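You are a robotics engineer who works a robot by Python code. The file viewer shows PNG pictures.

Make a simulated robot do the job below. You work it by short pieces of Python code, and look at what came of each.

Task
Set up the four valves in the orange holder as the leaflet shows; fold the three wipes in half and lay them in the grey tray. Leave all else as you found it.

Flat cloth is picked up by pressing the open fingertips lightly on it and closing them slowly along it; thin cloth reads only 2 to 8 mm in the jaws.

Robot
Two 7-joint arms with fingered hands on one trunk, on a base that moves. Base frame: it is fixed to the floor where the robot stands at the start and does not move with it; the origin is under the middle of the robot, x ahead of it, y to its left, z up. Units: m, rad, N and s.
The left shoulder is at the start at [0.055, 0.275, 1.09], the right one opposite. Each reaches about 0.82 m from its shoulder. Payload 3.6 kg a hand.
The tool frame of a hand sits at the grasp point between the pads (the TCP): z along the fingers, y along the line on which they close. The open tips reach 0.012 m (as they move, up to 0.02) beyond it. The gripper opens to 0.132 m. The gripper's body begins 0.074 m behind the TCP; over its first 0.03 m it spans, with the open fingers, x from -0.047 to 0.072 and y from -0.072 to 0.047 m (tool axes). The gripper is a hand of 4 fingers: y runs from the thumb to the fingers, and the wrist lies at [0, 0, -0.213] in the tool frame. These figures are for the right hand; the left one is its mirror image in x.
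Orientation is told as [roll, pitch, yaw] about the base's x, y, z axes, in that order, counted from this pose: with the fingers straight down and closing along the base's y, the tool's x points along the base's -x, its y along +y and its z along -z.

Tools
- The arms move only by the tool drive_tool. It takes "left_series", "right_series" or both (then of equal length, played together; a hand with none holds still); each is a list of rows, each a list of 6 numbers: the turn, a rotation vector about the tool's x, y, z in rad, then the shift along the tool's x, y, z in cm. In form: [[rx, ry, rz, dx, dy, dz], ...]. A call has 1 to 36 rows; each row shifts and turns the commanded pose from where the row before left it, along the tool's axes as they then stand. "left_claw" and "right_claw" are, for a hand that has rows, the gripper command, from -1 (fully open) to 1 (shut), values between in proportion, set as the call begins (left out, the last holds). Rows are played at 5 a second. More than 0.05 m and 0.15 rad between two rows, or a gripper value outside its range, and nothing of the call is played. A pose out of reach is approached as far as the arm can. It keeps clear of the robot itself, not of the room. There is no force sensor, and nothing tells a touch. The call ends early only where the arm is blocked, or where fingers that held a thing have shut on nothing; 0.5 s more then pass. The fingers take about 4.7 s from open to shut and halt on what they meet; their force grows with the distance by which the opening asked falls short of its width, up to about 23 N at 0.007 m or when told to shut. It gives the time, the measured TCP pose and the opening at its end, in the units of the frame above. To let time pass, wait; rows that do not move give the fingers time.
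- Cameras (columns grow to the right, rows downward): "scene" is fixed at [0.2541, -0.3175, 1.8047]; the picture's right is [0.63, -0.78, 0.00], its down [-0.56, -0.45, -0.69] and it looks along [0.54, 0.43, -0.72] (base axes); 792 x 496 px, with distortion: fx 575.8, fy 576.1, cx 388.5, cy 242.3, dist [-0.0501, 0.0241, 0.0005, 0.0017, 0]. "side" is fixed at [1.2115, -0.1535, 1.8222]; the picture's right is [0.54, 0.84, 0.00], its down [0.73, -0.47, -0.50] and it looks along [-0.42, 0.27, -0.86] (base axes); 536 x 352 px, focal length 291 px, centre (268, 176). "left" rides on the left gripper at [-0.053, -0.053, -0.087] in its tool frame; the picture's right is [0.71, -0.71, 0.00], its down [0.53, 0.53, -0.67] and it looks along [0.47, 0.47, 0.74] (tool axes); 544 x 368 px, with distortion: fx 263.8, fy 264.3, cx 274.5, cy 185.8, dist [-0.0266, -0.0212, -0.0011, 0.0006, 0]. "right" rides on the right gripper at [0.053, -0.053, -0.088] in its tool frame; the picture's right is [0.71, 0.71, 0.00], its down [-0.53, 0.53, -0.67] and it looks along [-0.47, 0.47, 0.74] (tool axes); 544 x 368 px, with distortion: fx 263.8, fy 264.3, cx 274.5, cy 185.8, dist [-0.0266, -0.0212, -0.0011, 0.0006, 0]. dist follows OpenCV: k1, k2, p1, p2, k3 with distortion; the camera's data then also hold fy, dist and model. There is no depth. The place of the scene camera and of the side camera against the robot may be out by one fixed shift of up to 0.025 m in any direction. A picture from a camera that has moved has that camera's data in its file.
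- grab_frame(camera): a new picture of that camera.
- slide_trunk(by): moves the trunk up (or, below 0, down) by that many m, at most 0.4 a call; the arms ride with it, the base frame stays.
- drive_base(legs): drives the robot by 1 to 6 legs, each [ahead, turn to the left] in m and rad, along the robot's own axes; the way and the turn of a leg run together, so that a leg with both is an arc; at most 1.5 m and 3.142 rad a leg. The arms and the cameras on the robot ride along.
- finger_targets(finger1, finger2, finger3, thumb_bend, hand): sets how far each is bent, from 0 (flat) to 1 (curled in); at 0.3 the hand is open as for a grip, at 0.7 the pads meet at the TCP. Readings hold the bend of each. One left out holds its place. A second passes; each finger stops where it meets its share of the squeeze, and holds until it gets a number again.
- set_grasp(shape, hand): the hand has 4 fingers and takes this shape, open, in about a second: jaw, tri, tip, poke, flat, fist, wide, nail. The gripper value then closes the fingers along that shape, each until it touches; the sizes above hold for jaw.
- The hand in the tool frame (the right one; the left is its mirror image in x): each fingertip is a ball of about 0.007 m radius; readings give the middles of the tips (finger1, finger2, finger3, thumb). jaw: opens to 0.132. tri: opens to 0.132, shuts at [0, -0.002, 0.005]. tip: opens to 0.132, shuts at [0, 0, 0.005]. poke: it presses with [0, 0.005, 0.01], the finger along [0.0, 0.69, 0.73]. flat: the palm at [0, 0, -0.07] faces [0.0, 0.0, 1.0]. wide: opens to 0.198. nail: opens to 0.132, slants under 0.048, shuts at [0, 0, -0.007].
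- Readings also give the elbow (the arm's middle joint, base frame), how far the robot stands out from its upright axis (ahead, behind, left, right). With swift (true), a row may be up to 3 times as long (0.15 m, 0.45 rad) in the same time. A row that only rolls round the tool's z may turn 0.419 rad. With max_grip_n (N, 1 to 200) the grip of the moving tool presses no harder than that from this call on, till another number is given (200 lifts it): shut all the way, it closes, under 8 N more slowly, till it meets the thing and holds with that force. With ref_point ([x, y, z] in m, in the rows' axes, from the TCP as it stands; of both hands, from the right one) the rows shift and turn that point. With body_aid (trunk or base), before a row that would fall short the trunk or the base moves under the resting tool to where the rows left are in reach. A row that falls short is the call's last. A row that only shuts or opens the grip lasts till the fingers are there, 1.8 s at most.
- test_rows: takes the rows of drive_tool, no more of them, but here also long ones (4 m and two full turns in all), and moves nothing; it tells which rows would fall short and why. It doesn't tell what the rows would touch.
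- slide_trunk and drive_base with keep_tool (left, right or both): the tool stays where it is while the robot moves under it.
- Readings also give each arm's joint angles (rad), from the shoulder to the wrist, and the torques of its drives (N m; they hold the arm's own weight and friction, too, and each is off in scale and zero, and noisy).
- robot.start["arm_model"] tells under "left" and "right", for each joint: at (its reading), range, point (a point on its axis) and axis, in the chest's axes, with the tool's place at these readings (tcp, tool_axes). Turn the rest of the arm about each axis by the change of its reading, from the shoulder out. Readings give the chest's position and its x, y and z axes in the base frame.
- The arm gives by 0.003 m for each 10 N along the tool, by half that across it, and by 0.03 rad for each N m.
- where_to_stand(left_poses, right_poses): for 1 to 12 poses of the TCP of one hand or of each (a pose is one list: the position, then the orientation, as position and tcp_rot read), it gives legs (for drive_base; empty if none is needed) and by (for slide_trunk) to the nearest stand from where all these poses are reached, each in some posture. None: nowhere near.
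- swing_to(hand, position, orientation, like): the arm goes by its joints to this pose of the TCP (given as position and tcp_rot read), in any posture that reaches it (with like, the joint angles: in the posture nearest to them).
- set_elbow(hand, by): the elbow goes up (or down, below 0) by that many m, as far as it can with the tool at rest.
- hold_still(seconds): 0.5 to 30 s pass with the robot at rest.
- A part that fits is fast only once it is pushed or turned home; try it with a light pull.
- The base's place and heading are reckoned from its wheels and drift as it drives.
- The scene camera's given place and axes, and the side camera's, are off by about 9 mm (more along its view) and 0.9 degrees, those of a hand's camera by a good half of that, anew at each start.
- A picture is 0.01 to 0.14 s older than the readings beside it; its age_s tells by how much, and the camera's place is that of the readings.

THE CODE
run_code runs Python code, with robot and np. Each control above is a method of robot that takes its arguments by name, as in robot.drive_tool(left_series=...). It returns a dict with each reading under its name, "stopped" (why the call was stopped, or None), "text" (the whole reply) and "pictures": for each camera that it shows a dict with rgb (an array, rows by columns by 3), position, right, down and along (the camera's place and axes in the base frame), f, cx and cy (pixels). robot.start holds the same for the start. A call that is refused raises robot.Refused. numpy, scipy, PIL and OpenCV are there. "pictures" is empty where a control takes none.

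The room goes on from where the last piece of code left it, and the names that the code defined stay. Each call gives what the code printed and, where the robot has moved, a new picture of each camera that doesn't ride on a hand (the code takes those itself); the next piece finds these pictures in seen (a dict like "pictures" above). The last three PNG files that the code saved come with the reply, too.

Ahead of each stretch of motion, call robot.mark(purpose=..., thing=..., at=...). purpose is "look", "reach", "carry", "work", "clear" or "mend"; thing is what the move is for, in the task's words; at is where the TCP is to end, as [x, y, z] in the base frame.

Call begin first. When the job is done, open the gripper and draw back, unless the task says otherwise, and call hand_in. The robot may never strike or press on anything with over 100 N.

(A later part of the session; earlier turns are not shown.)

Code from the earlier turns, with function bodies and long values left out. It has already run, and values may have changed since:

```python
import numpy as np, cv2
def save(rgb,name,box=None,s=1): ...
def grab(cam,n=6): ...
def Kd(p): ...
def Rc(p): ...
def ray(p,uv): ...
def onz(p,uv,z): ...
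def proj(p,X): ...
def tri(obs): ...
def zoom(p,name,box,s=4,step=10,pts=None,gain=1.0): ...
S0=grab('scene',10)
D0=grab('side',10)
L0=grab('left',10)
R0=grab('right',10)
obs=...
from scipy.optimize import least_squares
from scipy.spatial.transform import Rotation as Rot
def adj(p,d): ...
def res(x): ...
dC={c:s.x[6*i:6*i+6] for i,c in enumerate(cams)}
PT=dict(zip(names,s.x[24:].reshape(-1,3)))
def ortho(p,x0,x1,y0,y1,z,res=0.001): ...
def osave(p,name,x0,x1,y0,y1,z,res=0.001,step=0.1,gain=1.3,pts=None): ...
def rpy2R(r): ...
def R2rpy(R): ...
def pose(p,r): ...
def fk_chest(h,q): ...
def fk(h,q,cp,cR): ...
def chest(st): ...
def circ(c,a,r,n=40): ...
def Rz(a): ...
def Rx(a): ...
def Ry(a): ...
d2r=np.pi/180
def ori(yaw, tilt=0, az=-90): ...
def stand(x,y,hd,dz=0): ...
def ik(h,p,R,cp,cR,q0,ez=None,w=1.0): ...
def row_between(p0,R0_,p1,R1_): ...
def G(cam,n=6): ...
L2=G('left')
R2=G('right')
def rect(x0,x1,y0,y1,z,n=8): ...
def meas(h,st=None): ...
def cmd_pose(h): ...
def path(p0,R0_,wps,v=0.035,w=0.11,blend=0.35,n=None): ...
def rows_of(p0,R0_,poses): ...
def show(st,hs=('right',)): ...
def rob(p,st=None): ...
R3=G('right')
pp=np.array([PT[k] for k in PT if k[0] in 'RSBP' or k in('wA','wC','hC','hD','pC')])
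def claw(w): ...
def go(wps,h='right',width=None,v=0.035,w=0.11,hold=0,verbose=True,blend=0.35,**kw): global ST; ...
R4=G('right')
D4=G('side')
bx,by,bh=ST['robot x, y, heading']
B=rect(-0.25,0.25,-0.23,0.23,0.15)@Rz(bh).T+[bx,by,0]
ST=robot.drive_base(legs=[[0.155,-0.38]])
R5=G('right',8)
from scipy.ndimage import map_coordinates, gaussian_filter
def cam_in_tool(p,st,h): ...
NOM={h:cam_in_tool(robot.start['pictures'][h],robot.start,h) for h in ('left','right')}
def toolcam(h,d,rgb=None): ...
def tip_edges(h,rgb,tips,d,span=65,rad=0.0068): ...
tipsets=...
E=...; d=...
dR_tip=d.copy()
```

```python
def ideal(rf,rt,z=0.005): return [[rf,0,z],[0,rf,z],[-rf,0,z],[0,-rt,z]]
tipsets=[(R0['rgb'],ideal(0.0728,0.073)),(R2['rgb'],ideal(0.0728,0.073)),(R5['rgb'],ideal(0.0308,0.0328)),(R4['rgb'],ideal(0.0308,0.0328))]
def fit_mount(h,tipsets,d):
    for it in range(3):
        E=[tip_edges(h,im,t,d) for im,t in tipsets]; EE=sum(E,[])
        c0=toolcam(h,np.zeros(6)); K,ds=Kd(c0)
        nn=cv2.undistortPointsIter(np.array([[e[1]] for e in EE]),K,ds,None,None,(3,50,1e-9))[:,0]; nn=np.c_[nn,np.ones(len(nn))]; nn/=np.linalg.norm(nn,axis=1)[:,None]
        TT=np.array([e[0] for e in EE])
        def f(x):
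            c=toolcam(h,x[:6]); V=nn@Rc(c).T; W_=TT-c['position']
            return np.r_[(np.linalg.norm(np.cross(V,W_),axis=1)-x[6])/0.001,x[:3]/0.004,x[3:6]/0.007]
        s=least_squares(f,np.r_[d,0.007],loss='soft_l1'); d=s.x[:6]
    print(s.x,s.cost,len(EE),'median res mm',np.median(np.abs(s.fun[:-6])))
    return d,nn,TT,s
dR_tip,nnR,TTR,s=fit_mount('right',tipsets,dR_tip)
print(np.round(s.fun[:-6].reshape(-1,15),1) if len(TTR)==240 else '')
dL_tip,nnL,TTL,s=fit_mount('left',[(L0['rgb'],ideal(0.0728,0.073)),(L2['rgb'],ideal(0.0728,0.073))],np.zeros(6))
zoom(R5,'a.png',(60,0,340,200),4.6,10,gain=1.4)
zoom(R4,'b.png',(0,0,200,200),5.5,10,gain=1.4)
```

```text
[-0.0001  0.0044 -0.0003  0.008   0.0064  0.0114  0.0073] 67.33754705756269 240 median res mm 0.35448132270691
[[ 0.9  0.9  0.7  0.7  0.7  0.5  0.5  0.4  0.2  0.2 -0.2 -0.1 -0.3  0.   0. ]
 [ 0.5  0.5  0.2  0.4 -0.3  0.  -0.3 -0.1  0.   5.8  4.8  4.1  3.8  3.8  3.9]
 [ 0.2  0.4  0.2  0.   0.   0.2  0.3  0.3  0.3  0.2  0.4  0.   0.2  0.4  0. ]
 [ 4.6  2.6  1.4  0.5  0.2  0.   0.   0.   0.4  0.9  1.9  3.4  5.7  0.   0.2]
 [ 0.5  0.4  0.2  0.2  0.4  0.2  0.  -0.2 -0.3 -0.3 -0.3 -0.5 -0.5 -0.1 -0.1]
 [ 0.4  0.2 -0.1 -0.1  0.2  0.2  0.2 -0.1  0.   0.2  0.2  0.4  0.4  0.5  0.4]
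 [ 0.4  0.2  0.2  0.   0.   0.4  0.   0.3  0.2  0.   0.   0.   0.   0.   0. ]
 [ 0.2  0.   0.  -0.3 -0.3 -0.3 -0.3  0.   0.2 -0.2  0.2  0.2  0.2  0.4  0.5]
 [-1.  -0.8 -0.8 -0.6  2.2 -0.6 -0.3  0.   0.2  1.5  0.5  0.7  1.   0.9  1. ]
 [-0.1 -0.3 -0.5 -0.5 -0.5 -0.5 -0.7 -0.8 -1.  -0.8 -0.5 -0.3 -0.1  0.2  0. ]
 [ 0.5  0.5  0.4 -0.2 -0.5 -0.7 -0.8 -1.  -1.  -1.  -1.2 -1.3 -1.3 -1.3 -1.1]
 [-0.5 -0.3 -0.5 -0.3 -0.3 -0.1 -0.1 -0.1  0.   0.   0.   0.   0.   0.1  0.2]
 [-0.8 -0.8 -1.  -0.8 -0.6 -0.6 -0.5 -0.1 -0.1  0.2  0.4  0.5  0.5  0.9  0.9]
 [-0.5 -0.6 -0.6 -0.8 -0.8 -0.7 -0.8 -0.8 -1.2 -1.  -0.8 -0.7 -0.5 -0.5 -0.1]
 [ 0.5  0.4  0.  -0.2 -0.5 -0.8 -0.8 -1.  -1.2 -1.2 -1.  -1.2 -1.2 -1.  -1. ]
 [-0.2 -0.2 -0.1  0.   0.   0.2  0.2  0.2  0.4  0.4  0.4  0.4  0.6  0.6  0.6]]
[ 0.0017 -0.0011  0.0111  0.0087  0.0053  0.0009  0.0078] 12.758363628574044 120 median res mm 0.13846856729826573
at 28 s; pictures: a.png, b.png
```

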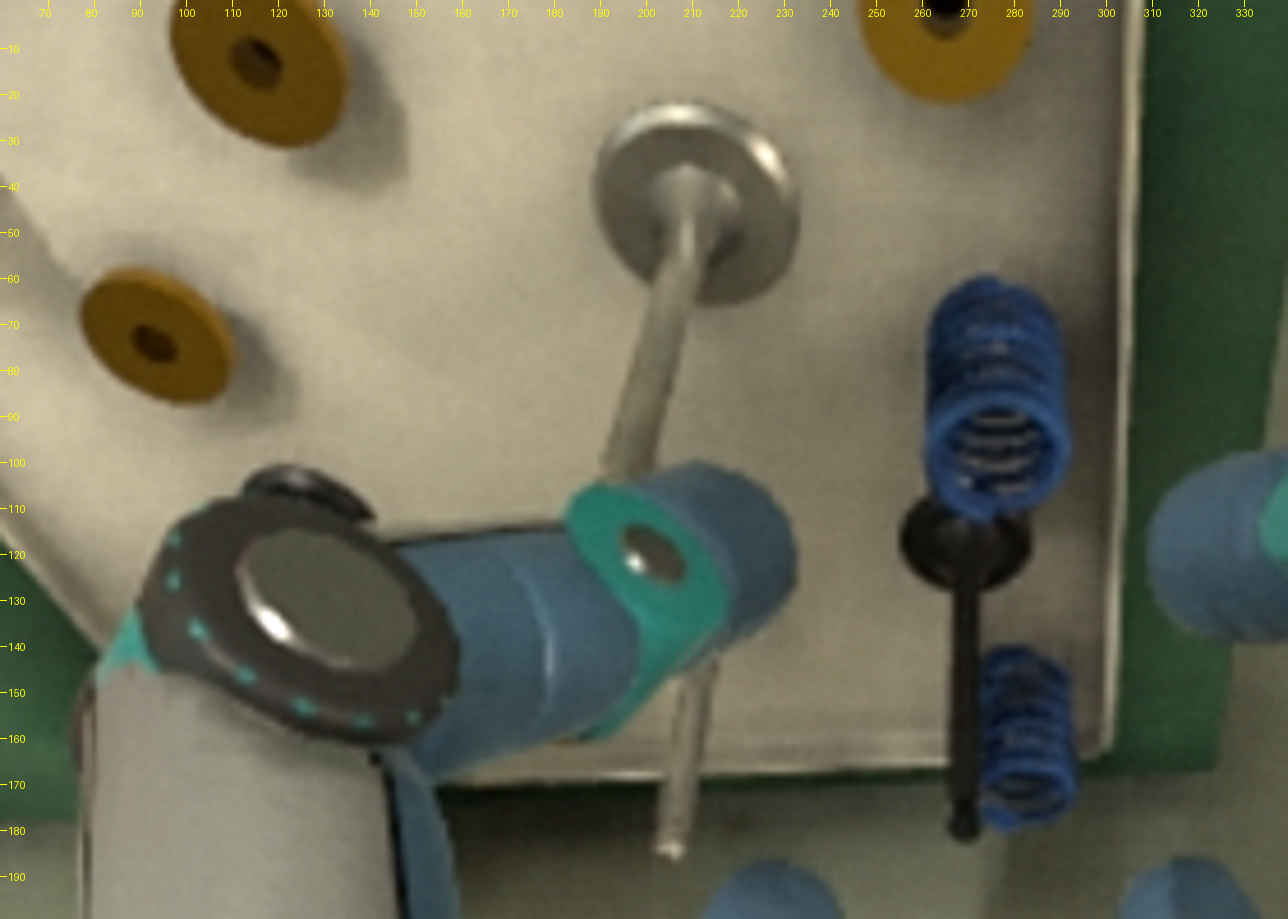

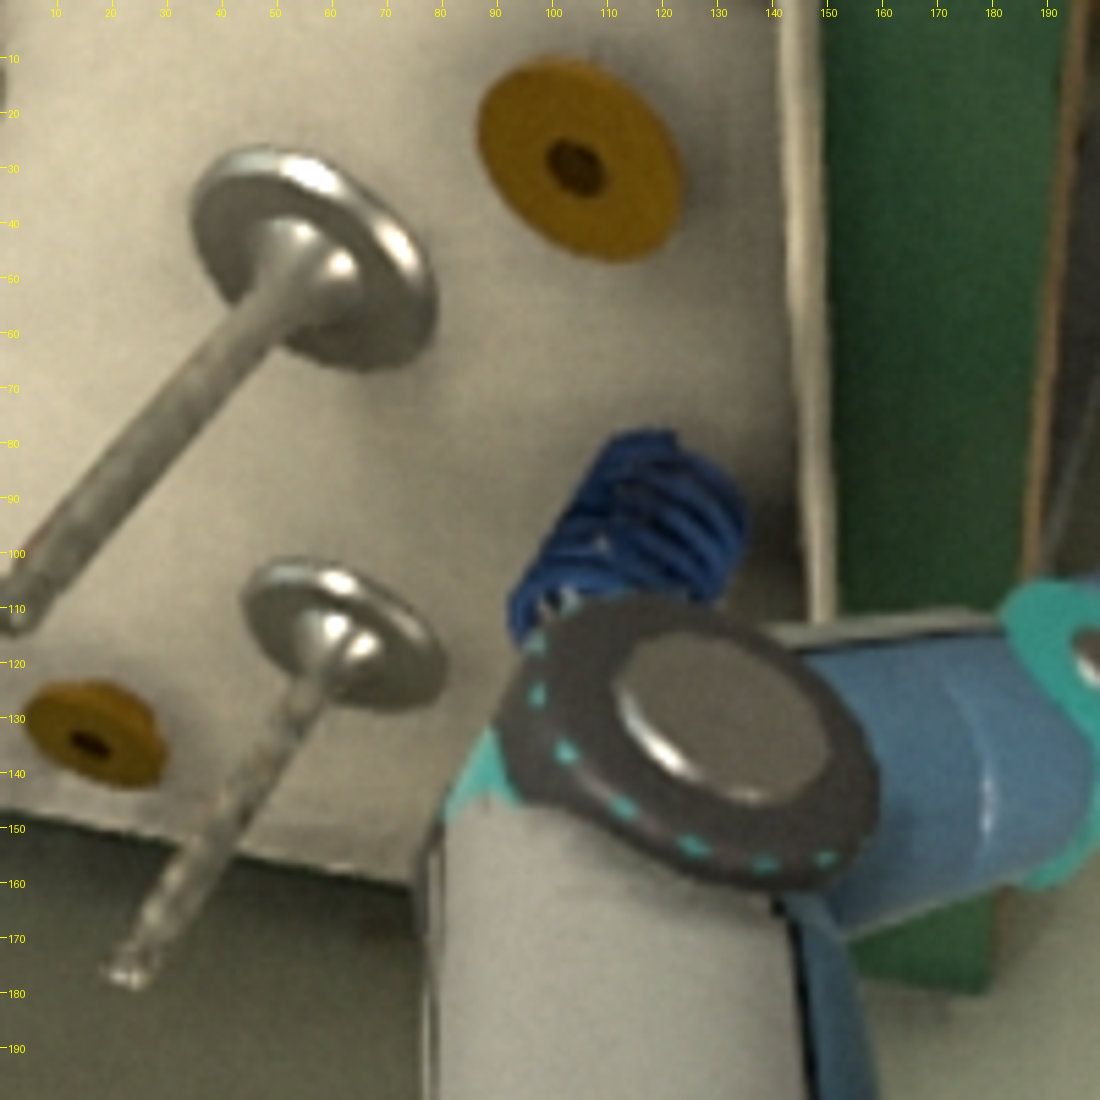

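```python
def unadj(p,d):
    q=dict(p); R2_=Rc(p); R=R2_@Rot.from_rotvec(d[3:6]).as_matrix().T
    q['position']=np.array(p['position'])-R@d[:3]; q['right'],q['down'],q['along']=R.T; return q
RAW=dict(S=S0,D=D0,L=L0,R=R0,R3=unadj(R3,dC['R']),R4=unadj(R4,dC['R']),R5=unadj(R5,dC['R']))
for k,uv in dict(Ra=(272.1,202.6),Rb=(205.5,202.6),Rc=(186.6,216.4),Rd=(217.2,240.6),Sa=(242.9,253.5),Sb=(239.2,270.1),Ba=(270.6,269.5),wC=(296.4,154.6)).items(): obs[k]['R3']=uv
for k,uv in dict(Ra=(104.2,30.0),Rd=(15.9,134.8),Sb=(22.4,177),Sa=(1,111.3)).items(): obs[k]['R4']=uv
obs['Pa']=dict(S=(180.2,404.3),R=(323,237)); obs['Pb']=dict(S=(145,376),L=(218,236.5)); obs['Pc']=dict(S=(283.5,352),L=(152.2,58.5),R=(217.3,267.5),D=(266,148)); obs['Pd']=dict(S=(226,311.7),R=(279.7,294.5),D=(297.8,129.8))
for k,uv in dict(Rb=(115.4,13.2),Rc=(93.2,74.1),Ra=(264.9,2.6),Sb=(205.4,184.3),Ba=(269.1,179.7),Pa=(276.2,98.4),Pb=(282.3,172.3)).items(): obs[k]['R5']=uv
obs['h1']=dict(S=(311.7,323),D=(281.3,165.1));obs['h2']=dict(S=(332,303.2),D=(291.1,176.4))
groups=[['Ra','Rb','Rc','Rd'],['Sa','Sb','Ba','Bb'],['Pa','Pb','Pc','Pd'],[a+b for a in 'wpy' for b in 'ABCD'],['h1','h2','h3','h4','hA','hB','hC','hD'],['tA','tB','tC','tD']]
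names=list(obs)
def wmove(p,t):   # told -> world: small rigid motion about the picture's own place
    q=dict(p); q['position']=np.array(p['position'])+t[:3]; q['right'],q['down'],q['along']=(Rot.from_rotvec(t[3:6]).as_matrix()@Rc(p)).T; return q
pics=['L','R','R3','R4','R5']
def unpack(x):
    m={c:x[6*i:6*i+6] for i,c in enumerate('SDLR')}; t={c:x[24+6*i:30+6*i] for i,c in enumerate(pics)}
    C={c:adj(RAW[c],m[c[0]]) for c in RAW}
    for c in pics: C[c]=wmove(C[c],t[c])
    return m,t,C,x[55:].reshape(-1,3)
def res(x):
    m,t,C,X=unpack(x); r=[]
    for c in RAW:
        ks=[i for i,k in enumerate(names) if c in obs[k]]
        r+=list(((proj(C[c],X[ks])-np.array([obs[names[i]][c] for i in ks]))/0.45).ravel())
    for c in 'SDLR':
        sp,sr=(0.012,0.011) if c in 'SD' else (0.004,0.007); r+=list(m[c][:3]/sp)+list(m[c][3:]/sr)
    for c in pics:
        sg=[0.002,0.002,0.002,0.004,0.004,0.004] if c in 'LR' else [0.05,0.05,0.002,0.004,0.004,0.03]; r+=list(t[c]/sg)
    for g in groups:
        z=np.array([X[names.index(k),2] for k in g]); r+=list((z-z.mean())/0.0005)
    c=toolcam('right',m['R']); r+=list((np.linalg.norm(np.cross(nnR@Rc(c).T,TTR-c['position']),axis=1)-x[54])/0.003)
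    return np.array(r)
x0=np.r_[dC['S'],dC['D'],dC['L'],dR_tip,np.zeros(30),0.007,np.array([PT.get(k,[0.75,0.24,0.82]) for k in names]).ravel()]
s=least_squares(res,x0,loss='soft_l1'); m,t,C,X=unpack(s.x); print(s.cost,s.x[54]); print(m); print(t)
PT.update(dict(zip(names,X)))
for k in names:
    if k[0] in 'RSBPh' or k=='wC': print(k,PT[k],{c:np.round(proj(C[c],PT[k])-uv,1).tolist() for c,uv in obs[k].items()})
dC.update(m); S1=C['S'];D1=C['D']
print('shelf',tri([(S1,(393.7,130.5)),(D1,(349.7,176.7))]),tri([(S1,(394,135)),(D1,(348.3,179.5))]),onz(S1,(213,275.5),1.132))
```

```text
49.76546288082773 0.007345124246184786
{'S': array([0.005 , 0.0098, 0.0209, 0.0026, 0.0076, 0.0091]), 'D': array([ 0.0136,  0.0033,  0.0023, -0.0071, -0.0005, -0.0018]), 'L': array([-0.0018, -0.0054,  0.0063,  0.0036,  0.0011, -0.0011]), 'R': array([ 0.0007,  0.0026, -0.0001, -0.0052,  0.    ,  0.0089])}
{'L': array([ 0.0003,  0.0003, -0.0014, -0.0008, -0.0007,  0.0005]), 'R': array([-0.0007, -0.0004,  0.0015, -0.0026, -0.0013, -0.0001]), 'R3': array([ 0.0181, -0.0039, -0.0001,  0.0018, -0.0019, -0.0116]), 'R4': array([ 0.0172,  0.0025,  0.0008, -0.0002,  0.002 , -0.0164]), 'R5': array([ 0.0193,  0.0041, -0.0002,  0.002 ,  0.0031, -0.0097])}
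Ra [0.4346 0.2374 0.8056] {'S': [-0.1, -0.2], 'L': [0.2, 0.1], 'R': [0.1, 0.4], 'R3': [-0.0, 0.2], 'R4': [0.1, 0.0], 'R5': [-0.1, -0.2]}
Rb [0.5457 0.2385 0.806 ] {'S': [0.3, 0.1], 'L': [-0.2, -0.5], 'R': [0.0, 0.4], 'D': [-0.0, 0.1], 'R3': [0.3, 0.2], 'R5': [0.3, -0.1]}
Rc [0.5899 0.2861 0.8061] {'S': [0.4, 0.2], 'L': [-0.0, -0.4], 'R': [0.1, 0.4], 'D': [0.1, -0.0], 'R3': [-0.1, 0.2], 'R5': [0.4, -0.0]}
Rd [0.5503 0.3933 0.8059] {'S': [0.2, 0.3], 'L': [-0.1, -0.3], 'R': [0.2, 0.9], 'D': [-0.0, -0.2], 'R3': [0.0, 0.5], 'R4': [0.2, -0.1]}
Sa [0.4815 0.2715 0.8808] {'S': [-0.3, 0.8], 'L': [-0.1, -0.1], 'R': [0.1, 0.1], 'R3': [-0.1, -0.2], 'R4': [-0.1, 0.0]}
Sb [0.4945 0.355  0.8805] {'S': [0.2, 0.5], 'L': [0.1, 0.4], 'R': [0.1, -1.3], 'R3': [-0.0, -0.2], 'R4': [-0.1, 0.0], 'R5': [-0.2, 0.7]}
Ba [0.4359 0.3499 0.8809] {'S': [-0.2, 0.1], 'L': [0.0, -0.4], 'R': [-0.5, -0.1], 'D': [-0.0, 0.3], 'R3': [-0.2, -0.2], 'R5': [0.2, 0.6]}
Bb [0.5862 0.3382 0.8808] {'S': [0.1, -0.2], 'L': [0.1, -0.0], 'R': [0.1, -0.1], 'D': [0.0, 0.0]}
wC [0.4024 0.1312 0.793 ] {'D': [-0.0, -0.1], 'L': [-0.2, 0.3], 'R': [-0.3, 0.1], 'R3': [0.1, -0.3]}
h3 [0.8494 0.2464 0.8148] {'S': [0.1, -0.0], 'D': [0.0, -0.3]}
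h4 [0.9148 0.25   0.8148] {'S': [0.2, -0.1], 'D': [-0.0, -0.4]}
hA [0.9539 0.2853 0.8149] {'S': [-0.1, -0.2], 'D': [-0.3, 0.2]}
hB [0.9564 0.1992 0.815 ] {'S': [0.1, 0.3], 'D': [0.6, -0.1]}
hD [0.6844 0.1922 0.815 ] {'S': [-0.0, 0.2], 'D': [0.3, 0.1]}
hC [0.6819 0.2774 0.8149] {'S': [-0.0, 0.1], 'D': [0.1, 0.1]}
Pa [0.4282 0.2973 0.8356] {'S': [-1.0, -0.4], 'R': [0.2, -0.0], 'R5': [-0.2, -0.4]}
Pb [0.4239 0.396  0.8353] {'S': [-0.2, -0.0], 'L': [0.4, 0.7], 'R5': [-0.6, -0.1]}
Pc [0.6268 0.2266 0.8355] {'S': [0.7, -0.2], 'L': [-0.1, 0.3], 'R': [-0.1, -0.4], 'D': [-0.2, -0.1]}
Pd [0.6215 0.3912 0.8356] {'S': [0.0, -0.3], 'R': [0.2, -0.3], 'D': [-0.3, 0.3]}
h1 [0.7197 0.2434 0.8149] {'S': [0.1, 0.1], 'D': [0.2, -0.3]}
h2 [0.7844 0.2454 0.8148] {'S': [0.1, -0.1], 'D': [-0.1, -0.2]}
shelf (array([1.0085, 0.2571, 1.1271]), [0.0016, 0.0016]) (array([1.0093, 0.2559, 1.1156]), [0.0005, 0.0005]) [0.5418 0.2369 1.132 ]
at 28 s; pictures: none, as the robot has not moved
```

```python
c5=np.array(RAW['R5']['position']); REG=dict(c=c5,t=np.array([0.0193,0.0041,0.0]),yaw=-0.011)
def t2w(p): return (np.array(p)-REG['c'])@Rz(REG['yaw']).T+REG['c']+REG['t']
def w2t(p): return (np.array(p)-REG['c']-REG['t'])@Rz(REG['yaw'])+REG['c']
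TP={k:w2t(v) for k,v in PT.items()}
for k in TP:
    if k[0] in 'RSBPh': print(k,TP[k],end='; ')
print()
def sim(h,q,poses,cp,cR):
    out=[];q=np.array(q,float)
    for p,R in poses:
        for it in range(8):
            pp_,RR,pts,axs=fk(h,q,cp,cR)
            e=np.r_[p-pp_,Rot.from_matrix(R@RR.T).as_rotvec()]
            J=np.vstack([np.cross(axs,pp_-pts).T,axs.T]); dq=J.T@np.linalg.solve(J@J.T+1e-5*np.eye(6),e)
            q=q+dq*min(1,0.1/(np.abs(dq).max()+1e-9))
        out.append(q.copy())
    return out
def body(h,q,cp,cR):
    p,R,pts,axs=fk(h,q,cp,cR); B={}
    B['wrist']=(np.vstack([circ(pts[5]+s*0.030*axs[5],axs[5],0.030,20) for s in (-1,0,1)]),0.005)
    B['fore']=(np.linspace(pts[4],pts[5]+(pts[4]-pts[5])*0.2,12),0.038)
    B['fore2']=(np.linspace(pts[3],pts[4],4),0.042)
    B['elbow']=(np.vstack([circ(pts[3]+s*0.045*axs[3],axs[3],0.042,16) for s in (-1,0,1)]),0.008)
    B['neck']=(np.array([p-R[:,2]*s for s in np.linspace(0.12,0.19,5)]),0.034)
    B['palm']=(np.array([p+R@np.array([a*0.032,b*0.032,z]) for a,b in ((1,0),(0,1),(-1,0),(0,-1)) for z in (-0.1,-0.08)]),0.016)
    B['cam']=(np.array([p+R@(NOM[h][0]*[1.1,1.1,1.1])]),0.02)
    return B
SHC=np.array([0.5445,0.241]);SHa=np.arctan2(0.2565-0.241,1.009-0.5445)
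def shelf_d(Pw):
    l=(Pw[:,:2]-SHC)@Rz(SHa)[:2,:2]; z=Pw[:,2]
    dx=np.maximum(np.maximum(-l[:,0],l[:,0]-0.465),0)
    d1=np.sqrt(dx**2+np.maximum(-l[:,1],0)**2+np.maximum(np.maximum(1.1155-z,z-1.135),0)**2)
    u=np.array([0.55,0.835]); a=np.clip(np.c_[l[:,1],z-1.133]@u,0,0.32); d2=np.hypot(dx,np.linalg.norm(np.c_[l[:,1],z-1.133]-np.outer(a,u),axis=1))
    return np.minimum(d1,d2)
def wall_d(Pw): return 0.441+(Pw[:,0]-0.36)*0.03-Pw[:,1]
def check(wps,h='right',v=0.035,w=0.11,q=None,start=None,pr=True,blend=0.35):
    p,R=start or meas(h); poses=path(p,R,wps,v,w,blend); cp,cR=chest(ST)
    qs=sim(h,ST[h+'_joint angles'] if q is None else q,poses,cp,cR); best={}
    for i,qq in enumerate(qs):
        for k,(P_,r_) in body(h,qq,cp,cR).items():
            Pw=t2w(P_)
            for nm,dd in (('shelf',shelf_d(Pw).min()-r_),('wall',wall_d(Pw).min()-r_)):
                if dd<best.get((k,nm),(9,))[0]: best[(k,nm)]=(round(float(dd),4),i)
    if pr:
        print(len(poses),'rows; clearances',{k:v for k,v in best.items() if v[0]<0.04}); print(' end q',np.round(qs[-1],2),'elbow',fk(h,qs[-1],cp,cR)[2][3],'max j4',round(max(x[3] for x in qs),2),'max j2',round(max(x[1] for x in qs),2))
    return qs[-1],poses[-1]
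# does least-motion IK predict the elbow of the last move?
cp,cR=chest(ST);hd=ST['robot x, y, heading'][2]
RR=Rz(hd-np.pi/2)@ori(45,12)
qq=sim('right',[1.318,1.105,-0.747,2.311,1.627,-1.833,0.668],[(rob(np.array([0.37,-0.22,0.97])+a*np.array([-0.01,-0.09,-0.02])),RR) for a in np.linspace(0,1,8)],cp,cR)[-1];print(qq,fk('right',qq,cp,cR)[2][3])
O12=ori(45,12)
check([(np.r_[TP['Sa'][:2]+[0,-0.012],0.915],O12)])
```

```text
Ra [0.4145 0.2334 0.8056]; Rb [0.5255 0.2357 0.806 ]; Rc [0.5692 0.2838 0.8061]; Rd [0.5285 0.3905 0.8059]; Sa [0.461  0.2679 0.8808]; Sb [0.4731 0.3517 0.8805]; Ba [0.4145 0.3458 0.8809]; Bb [0.5649 0.3359 0.8808]; h3 [0.8292 0.2469 0.8148]; h4 [0.8945 0.2512 0.8148]; hA [0.9332 0.2869 0.8149]; hB [0.9366 0.2009 0.815 ]; hD [0.6647 0.1909 0.815 ]; hC [0.6613 0.2761 0.8149]; Pa [0.4074 0.2932 0.8356]; Pb [0.4021 0.3918 0.8353]; Pc [0.6068 0.2247 0.8355]; Pd [0.5997 0.3892 0.8356]; h1 [0.6995 0.2425 0.8149]; h2 [0.7642 0.2452 0.8148]; 
[ 1.0501  1.4501 -0.6064  2.3776  1.6395 -1.6697  0.3945] [0.6619 0.0791 1.1002]
3 rows; clearances {('wrist', 'shelf'): (0.0233, 2), ('fore', 'shelf'): (0.0203, 2), ('neck', 'shelf'): (0.0345, 2)}
 end q [ 0.92  1.67 -0.7   2.35  1.59 -1.42  0.18] elbow [0.6794 0.0218 1.1266] max j4 2.39 max j2 1.67
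at 28 s; pictures: none, as the robot has not moved
```

```python
robot.mark(purpose='reach',thing='silver valve',at=[0.461,0.268,0.84])
ST=robot.set_elbow(hand='right',by=-0.07);show(ST)
wp=[(np.r_[TP['Sa'][:2]+[0,-0.006],0.912],O12)]
check(wp); go(wp,width=0.04,v=0.025)
def HC(n=6): return G('right',n)
def tp(keys): return np.array([TP[k] for k in keys])
R6=HC(); 
def valve_pts(xy,z0,rh): return np.vstack([circ([*xy,z0+0.002],[0,0,1],rh,24),circ([*xy,z0+0.085],[0,0,1],0.0032,8)])
zoom(R6,'a.png',(120,0,430,300),3.8,20,gain=1.4,pts=proj(R6,np.vstack([valve_pts(TP['Sa'][:2],0.796,0.018),valve_pts(TP['Sb'][:2],0.796,0.018),tp(['Ba','Bb','Rd','Pa','Pb'])])))
```

```text
t 28.6 stopped None chest z 1.0667
right pos [0.4097, 0.2491, 0.9499] rot [0.154, -0.146, 0.764] w 0.0497 elbow [0.6541, 0.0942, 1.0491] q [0.878, 1.293, -0.347, 2.382, 1.593, -1.866, 0.408]
3 rows; clearances {('wrist', 'shelf'): (0.0202, 2), ('fore', 'shelf'): (0.0144, 2), ('neck', 'shelf'): (0.0336, 2)}
 end q [ 0.61  1.41 -0.26  2.31  1.49 -1.71  0.17] elbow [0.677  0.0406 1.0445] max j4 2.37 max j2 1.41
4 rows; err mm [ 0.7 -0.1 -0.3]
t 29.8 stopped None chest z 1.067
right pos [0.4617, 0.2618, 0.9117] rot [0.152, -0.146, 0.775] w 0.04 elbow [0.6801, 0.0351, 1.065] q [0.639, 1.477, -0.323, 2.318, 1.518, -1.634, 0.171]
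at 30 s; pictures: scene, side, a.png
```

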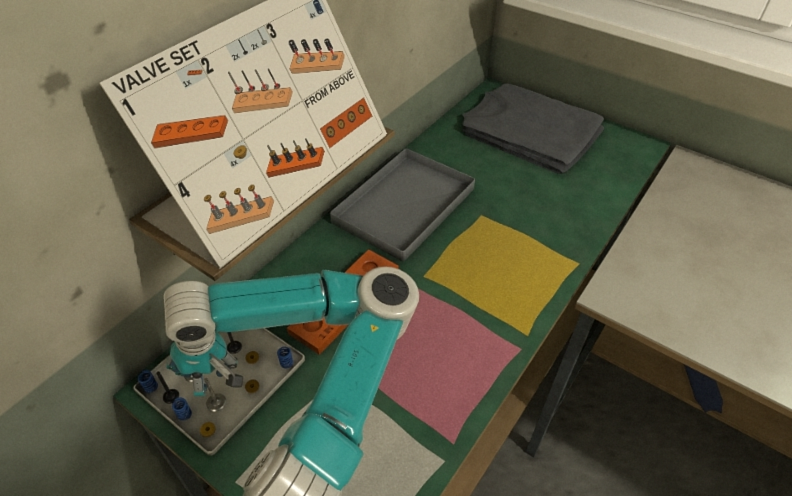

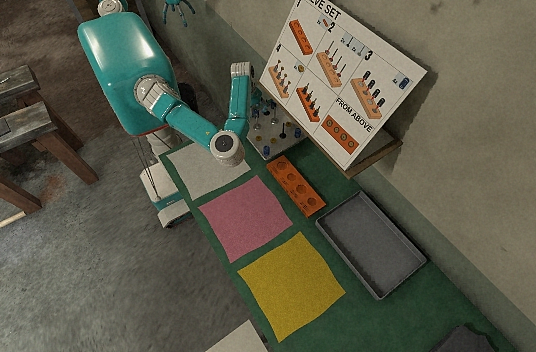

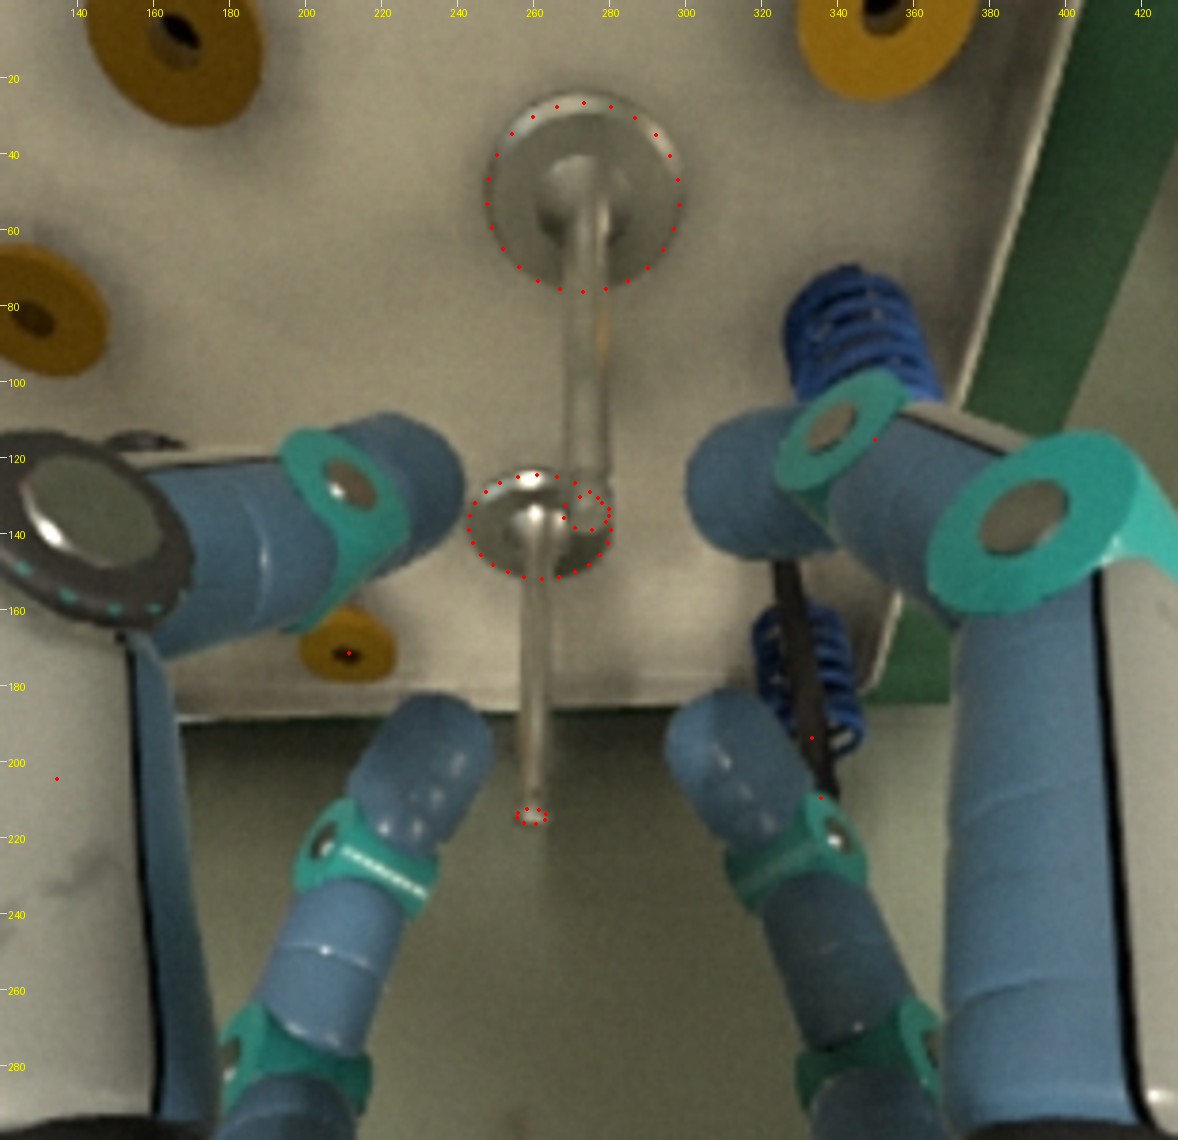

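```python
def tcp_for(g,R): return np.array(g,float)-0.005*R[:,2]
def grip(h='right',n=8,width=None,rows=1):
    global ST
    ST=robot.drive_tool(**{h+'_series':[[0.]*6]*rows,h+'_claw':1.0 if width is None else claw(width),'max_grip_n':n})
    print('grip: t',ST['clock'],ST['stopped'],'w',ST[h+'_grip_width'],ST[h+'_fingertips'],'pos',ST[h+'_position'])
ZF=0.796
wp=[(tcp_for([*TP['Sa'][:2],ZF+0.040],O12),O12)]
check(wp,v=0.02); go(wp,v=0.02)
R7=HC(3)
grip(n=8)
R8=HC()
zoom(R7,'a.png',(170,40,380,260),4,20,gain=1.5,pts=proj(R7,valve_pts(TP['Sa'][:2],ZF,0.0185)))
zoom(R8,'b.png',(170,40,380,260),4,20,gain=1.5,pts=proj(R8,valve_pts(TP['Sa'][:2],ZF,0.0185)))
```

```text
6 rows; clearances {('wrist', 'shelf'): (0.0191, 0), ('fore', 'shelf'): (0.0143, 0), ('neck', 'shelf'): (0.0334, 0)}
 end q [ 0.53  1.39 -0.44  2.3   1.3  -1.54  0.16] elbow [0.6776 0.0319 1.0266] max j4 2.32 max j2 1.47
6 rows; err mm [ 0.3 -0.3  0.1]
t 31.4 stopped None chest z 1.067
right pos [0.4613, 0.2666, 0.841] rot [0.143, -0.146, 0.775] w 0.0403 elbow [0.6783, 0.033, 1.0291] q [0.531, 1.395, -0.445, 2.306, 1.304, -1.543, 0.162]
grip: t 33.5 None w 0.0025 [[0.0086, -0.0006, 0.0058], [0.0001, 0.0078, 0.0046], [-0.0065, 0.0001, 0.005], [0.0, -0.0081, 0.0051]] pos [0.4613, 0.2665, 0.841]
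at 34 s; pictures: scene, side, a.png, b.png
```

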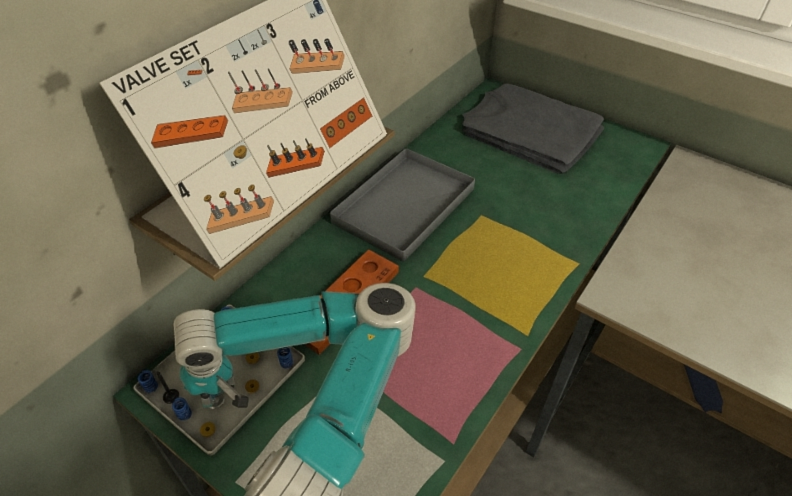

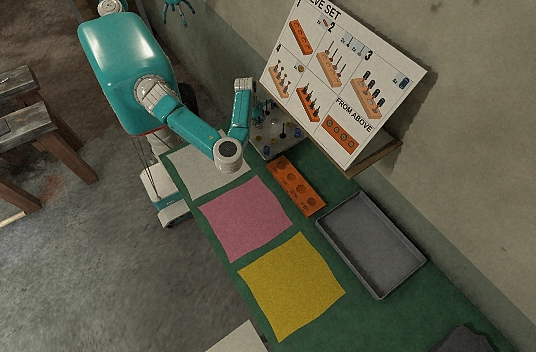

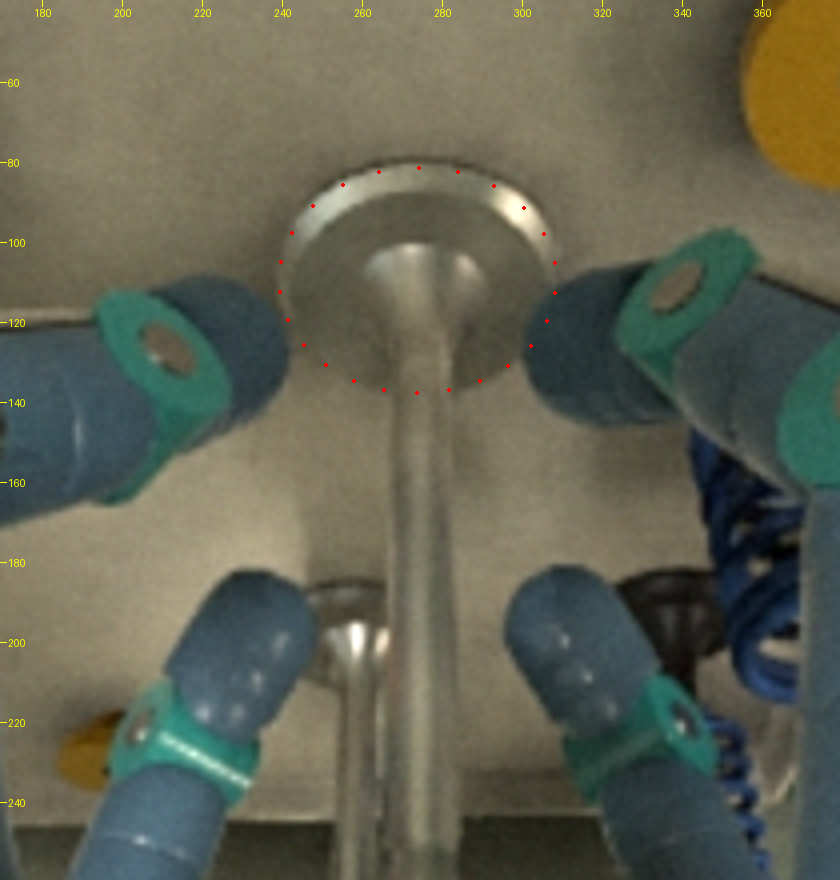

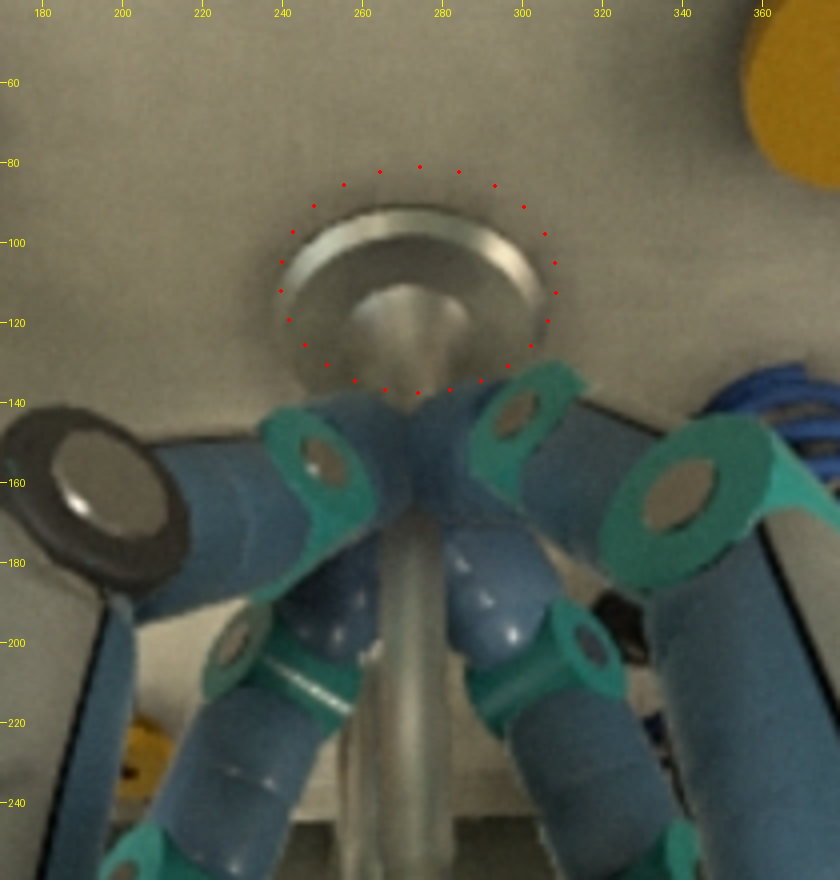

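```python
robot.mark(purpose='carry',thing='silver valve',at=[0.70,0.238,0.855])
p,_=meas('right')
wp=[(p+[0,-0.003,0.03],O12,0.015),([0.50,0.21,0.897],O12),([0.65,0.205,0.897],O12),([TP['h1'][0],TP['h1'][1]-0.012,0.888],O12,0.02)]
check(wp); go(wp)
R9=HC(8)
def pocket_pts(k,dz=0,n=32): return circ(TP[k]+[0,0,dz],[0,0,1],0.0205 if k in('h1','h3') else 0.0175,n)
zoom(R9,'a.png',(100,0,440,260),3.6,20,gain=1.3,pts=proj(R9,np.vstack([pocket_pts('h1'),pocket_pts('h2'),tp(['hC','hD'])])))
```

```text
15 rows; clearances {('wrist', 'shelf'): (0.0267, 14), ('fore', 'shelf'): (0.0301, 3), ('neck', 'shelf'): (0.0349, 14)}
 end q [-0.34  1.45  0.55  1.82  1.5  -1.54 -0.7 ] elbow [ 0.6948 -0.0987  1.0455] max j4 2.39 max j2 1.74
15 rows; err mm [-0.1  0.3  1.1]
t 37.2 stopped None chest z 1.0664
right pos [0.6994, 0.2308, 0.8891] rot [0.149, -0.152, 0.775] w 0.0023 elbow [0.695, -0.099, 1.0451] q [-0.337, 1.449, 0.565, 1.822, 1.503, -1.553, -0.7]
at 37 s; pictures: scene, side, a.png
```

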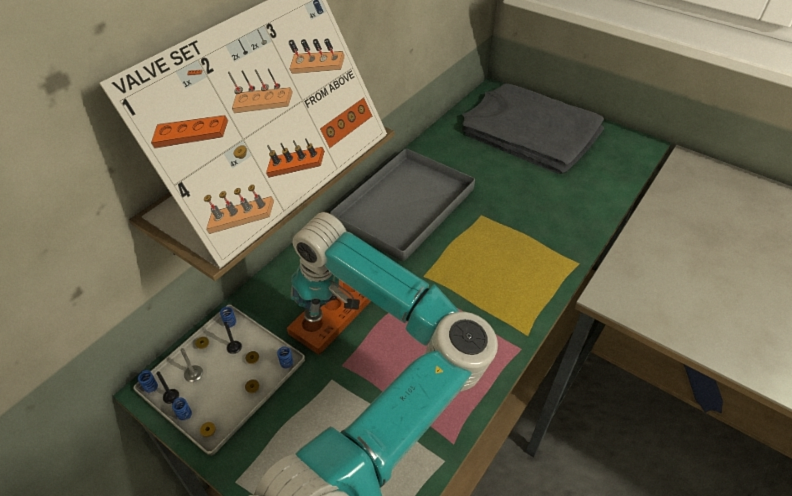

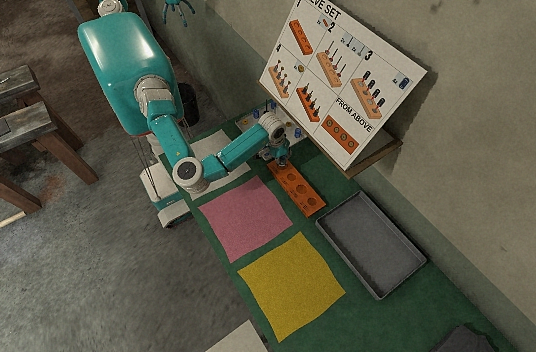

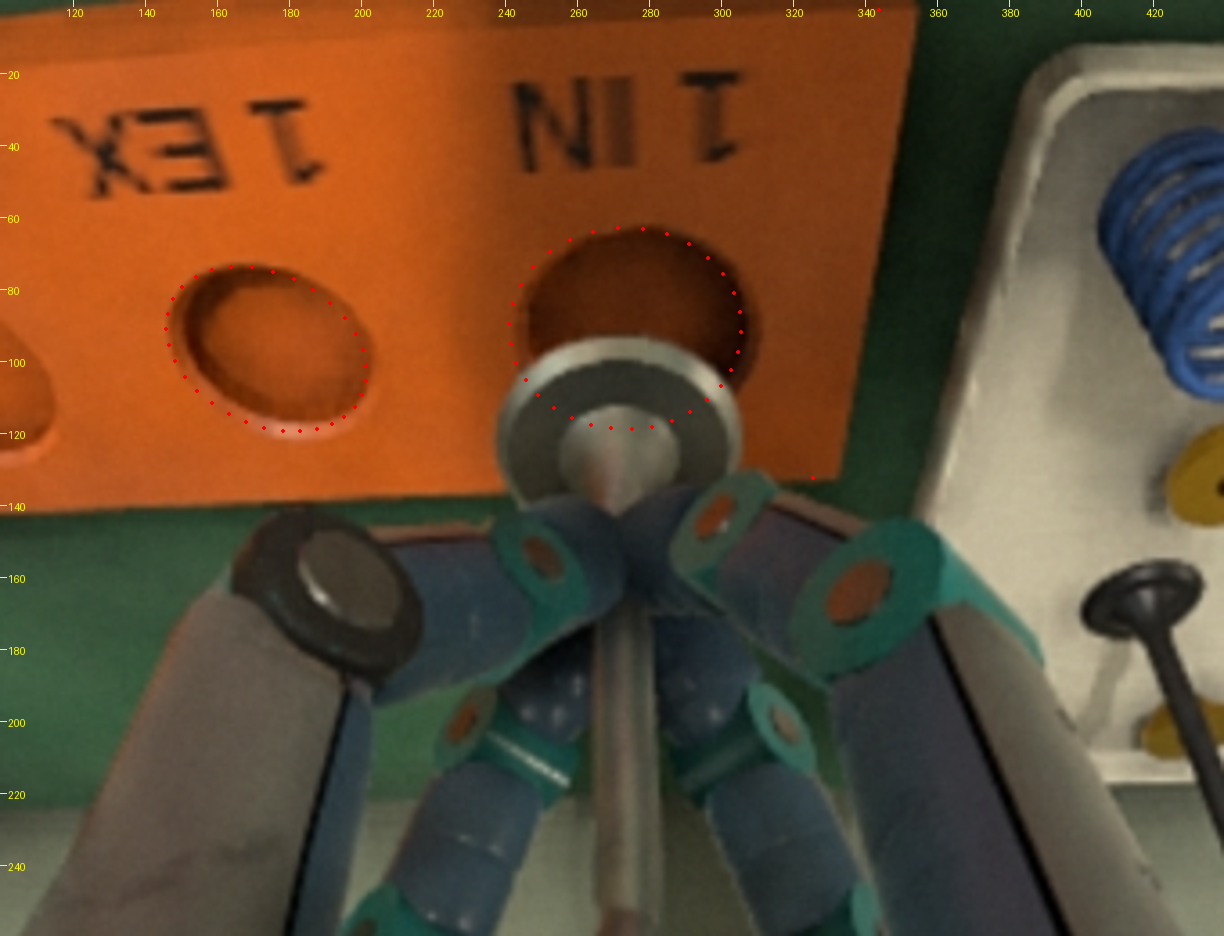

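```python
def edge_pts(p,P3,search=4,mask=None,sign=0,chan=None,thr=1.5):
    """nearest strong edge along the normal of a projected closed curve"""
    uv=proj(p,P3); tg=np.roll(uv,-1,0)-np.roll(uv,1,0); nr=np.c_[tg[:,1],-tg[:,0]]; nr/=np.linalg.norm(nr,axis=1)[:,None]
    if np.mean(np.sum(nr*(uv-uv.mean(0)),1))<0: nr=-nr
    im=p['rgb'].astype(float); s=np.linspace(-search,search,8*search+1); out=[]
    for i in range(len(uv)):
        if mask is not None and not mask(uv[i]): continue
        Q=uv[i]+np.outer(s,nr[i])
        if Q.min()<1 or Q[:,0].max()>im.shape[1]-2 or Q[:,1].max()>im.shape[0]-2: continue
        val=np.array([map_coordinates(im[...,c],[Q[:,1],Q[:,0]],order=1) for c in range(3)]).T
        g=np.gradient(gaussian_filter(val,(2,0)),axis=0)*4
        sc=np.linalg.norm(g,axis=1) if chan is None else g@np.array(chan,float)
        j=np.argmax(sc[2:-2])+2
        if sc[j]>thr: out.append(Q[j])
    return np.array(out)
def circ_res(p,E,c,a,r):
    """distance (m) of the edge rays' plane hits from a circle"""
    K,ds=Kd(p); n=cv2.undistortPointsIter(E[:,None,:].astype(float),K,ds,None,None,(3,50,1e-9))[:,0]; V=np.c_[n,np.ones(len(n))]@Rc(p).T
    a=np.array(a,float)/np.linalg.norm(a); o=np.array(p['position']); X=o+V*(((c-o)@a)/(V@a))[:,None]
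    return np.linalg.norm(X-c,axis=1)-r
zoom(R9,'a.png',(80,50,330,150),5,10,gain=1.5)
T9=toolcam('right',dC['R'],R9['rgb'])
zoom(T9,'b.png',(210,70,330,300),5,10,gain=1.5,pts=proj(T9,np.vstack([circ([0,0,0.043],[0,0,1],0.0185,32),circ([0,0,-0.040],[0,0,1],0.0032,12)])))
```

```text
at 37 s; pictures: a.png, b.png
```

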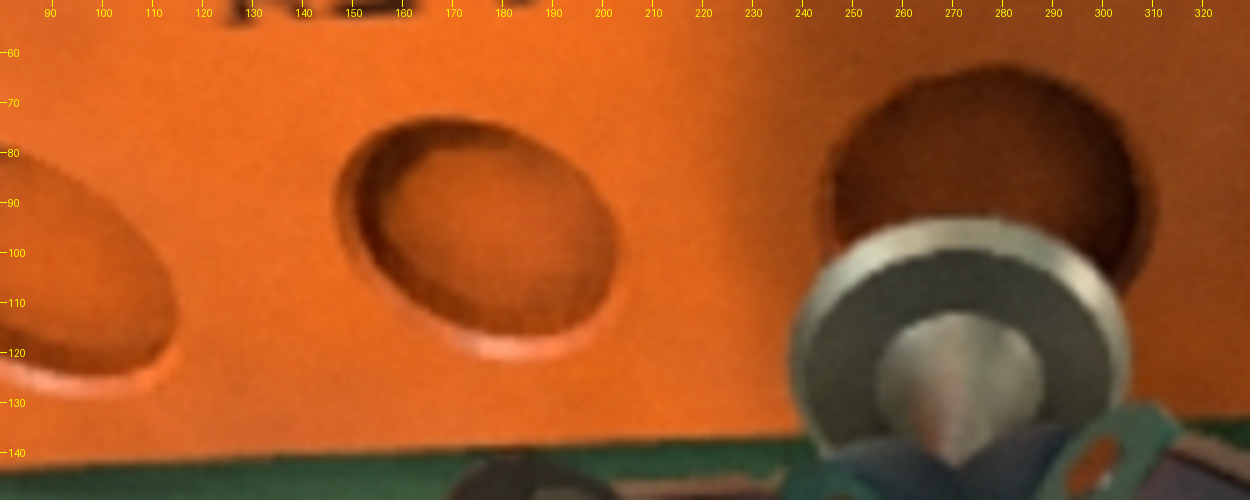

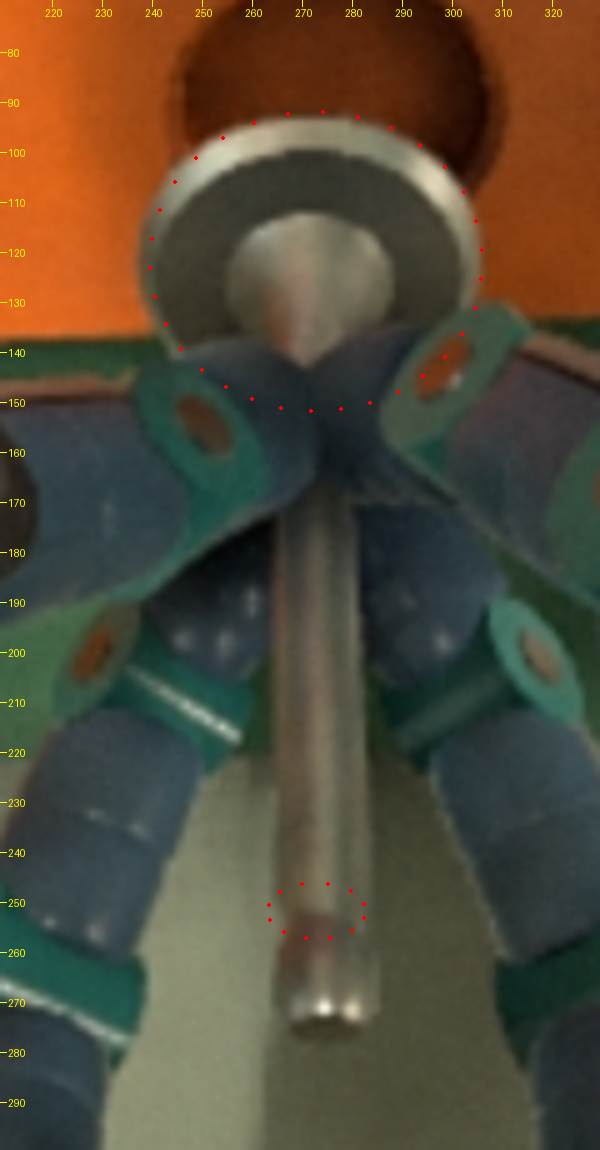

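```python
# calibrate the valve's outline model on the pictures where it stood on the tray
for p_ in (R6,R7):
    E=edge_pts(p_,circ([*TP['Sa'][:2],ZF+0.001],[0,0,1],0.0187,60),3,mask=lambda uv:(abs(uv[0]-274)>12 or uv[1]<100) and (p_ is R6 or uv[1]<108))
    s=least_squares(lambda x:circ_res(p_,E,np.array([x[0],x[1],ZF+0.001]),[0,0,1],x[2])/0.0003,[*TP['Sa'][:2],0.0185],loss='soft_l1');print('standing',s.x,len(E),np.abs(s.fun).mean())
def fit_valve(T,rh,tip_uv,x0=None,vmax=135):
    x=np.array([0,0,0,0,0.038]) if x0 is None else x0   # grip offset x,y ; slope x,y ; length from grip to rim
    def geo(x):
        a=np.array([x[2],x[3],1.]);a/=np.linalg.norm(a);g=np.array([x[0],x[1],0.005]);return g+a*x[4],a,g+a*(x[4]-0.0838)
    for it,sr in enumerate((5,3,2)):
        c,a,tip=geo(x); E=edge_pts(T,circ(c,a,rh,72),sr,mask=lambda uv:uv[1]<vmax)
        def f(x):
            c,a,tip=geo(x); return np.r_[circ_res(T,E,c,a,rh)/0.0006,(proj(T,tip)-tip_uv)/0.7,x[:2]/0.0006]
        s=least_squares(f,x,loss='soft_l1');x=s.x
    return x,geo(x),E,s
x,(c,a,tip),E,s=fit_valve(T9,0.0187,(274.6,272));print(x,c,a,tip,s.cost,s.fun[-4:])
pt,Rt=meas('right');print('head rim in told frame',pt+Rt@c,'axis',Rt@a)
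VH=(c,a)
zoom(T9,'b.png',(210,70,330,300),5,10,gain=1.5,pts=np.vstack([proj(T9,np.vstack([circ(c,a,0.0187,32),circ(tip,a,0.0032,12)]))]))
man={'h2':[(146.2,89),(149.5,79.5),(157.5,74.3),(168,72.8),(180,74.8),(192,81.5),(201,91),(204,101),(201,112),(193,119),(182,121.5),(170,118.5),(158,111),(149.5,100)],
     'h1':[(243,89),(246,78),(254,69),(265,64),(279,62),(293,65),(304,73),(310.5,84),(311,93),(309,102)],
     'h3':[(84,80.5),(97,87.5),(108,97.5),(114.5,109),(114.5,119),(109,126),(98,129),(85,127.5)]}
def f(x):
    r=[]
    for i,k in enumerate(('h1','h2','h3')):
        c_=np.array([x[0]+x[6]*i*np.cos(x[3]),x[1]+x[6]*i*np.sin(x[3]),x[2]]); r+=list(circ_res(R9,np.array(man[k]),c_,[0,0,1],x[4+i%2])/0.0004)
    return np.r_[r,(x[6]-0.065)/0.0001]
s=least_squares(f,[*TP['h1'],0.04,0.021,0.018,0.065],loss='soft_l1');print('holder',s.x,s.cost)
```

```text
standing [0.4608 0.2679 0.0189] 59 1.2149942706219503
standing [0.4607 0.2686 0.019 ] 27 0.4723816169250895
[-0.0006  0.0003  0.0401 -0.0602  0.0339] [ 0.0008 -0.0017  0.0388] [ 0.04   -0.06    0.9974] [-0.0026  0.0033 -0.0448] 2.4814966738164994 [ 0.028  -0.1434 -0.97    0.5239]
head rim in told frame [0.7002 0.2373 0.8508] axis [ 0.0173  0.1412 -0.9898]
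holder [0.6971 0.2414 0.8173 0.038  0.0215 0.0181 0.065 ] 6.3029565736291655
at 37 s; pictures: b.png
```

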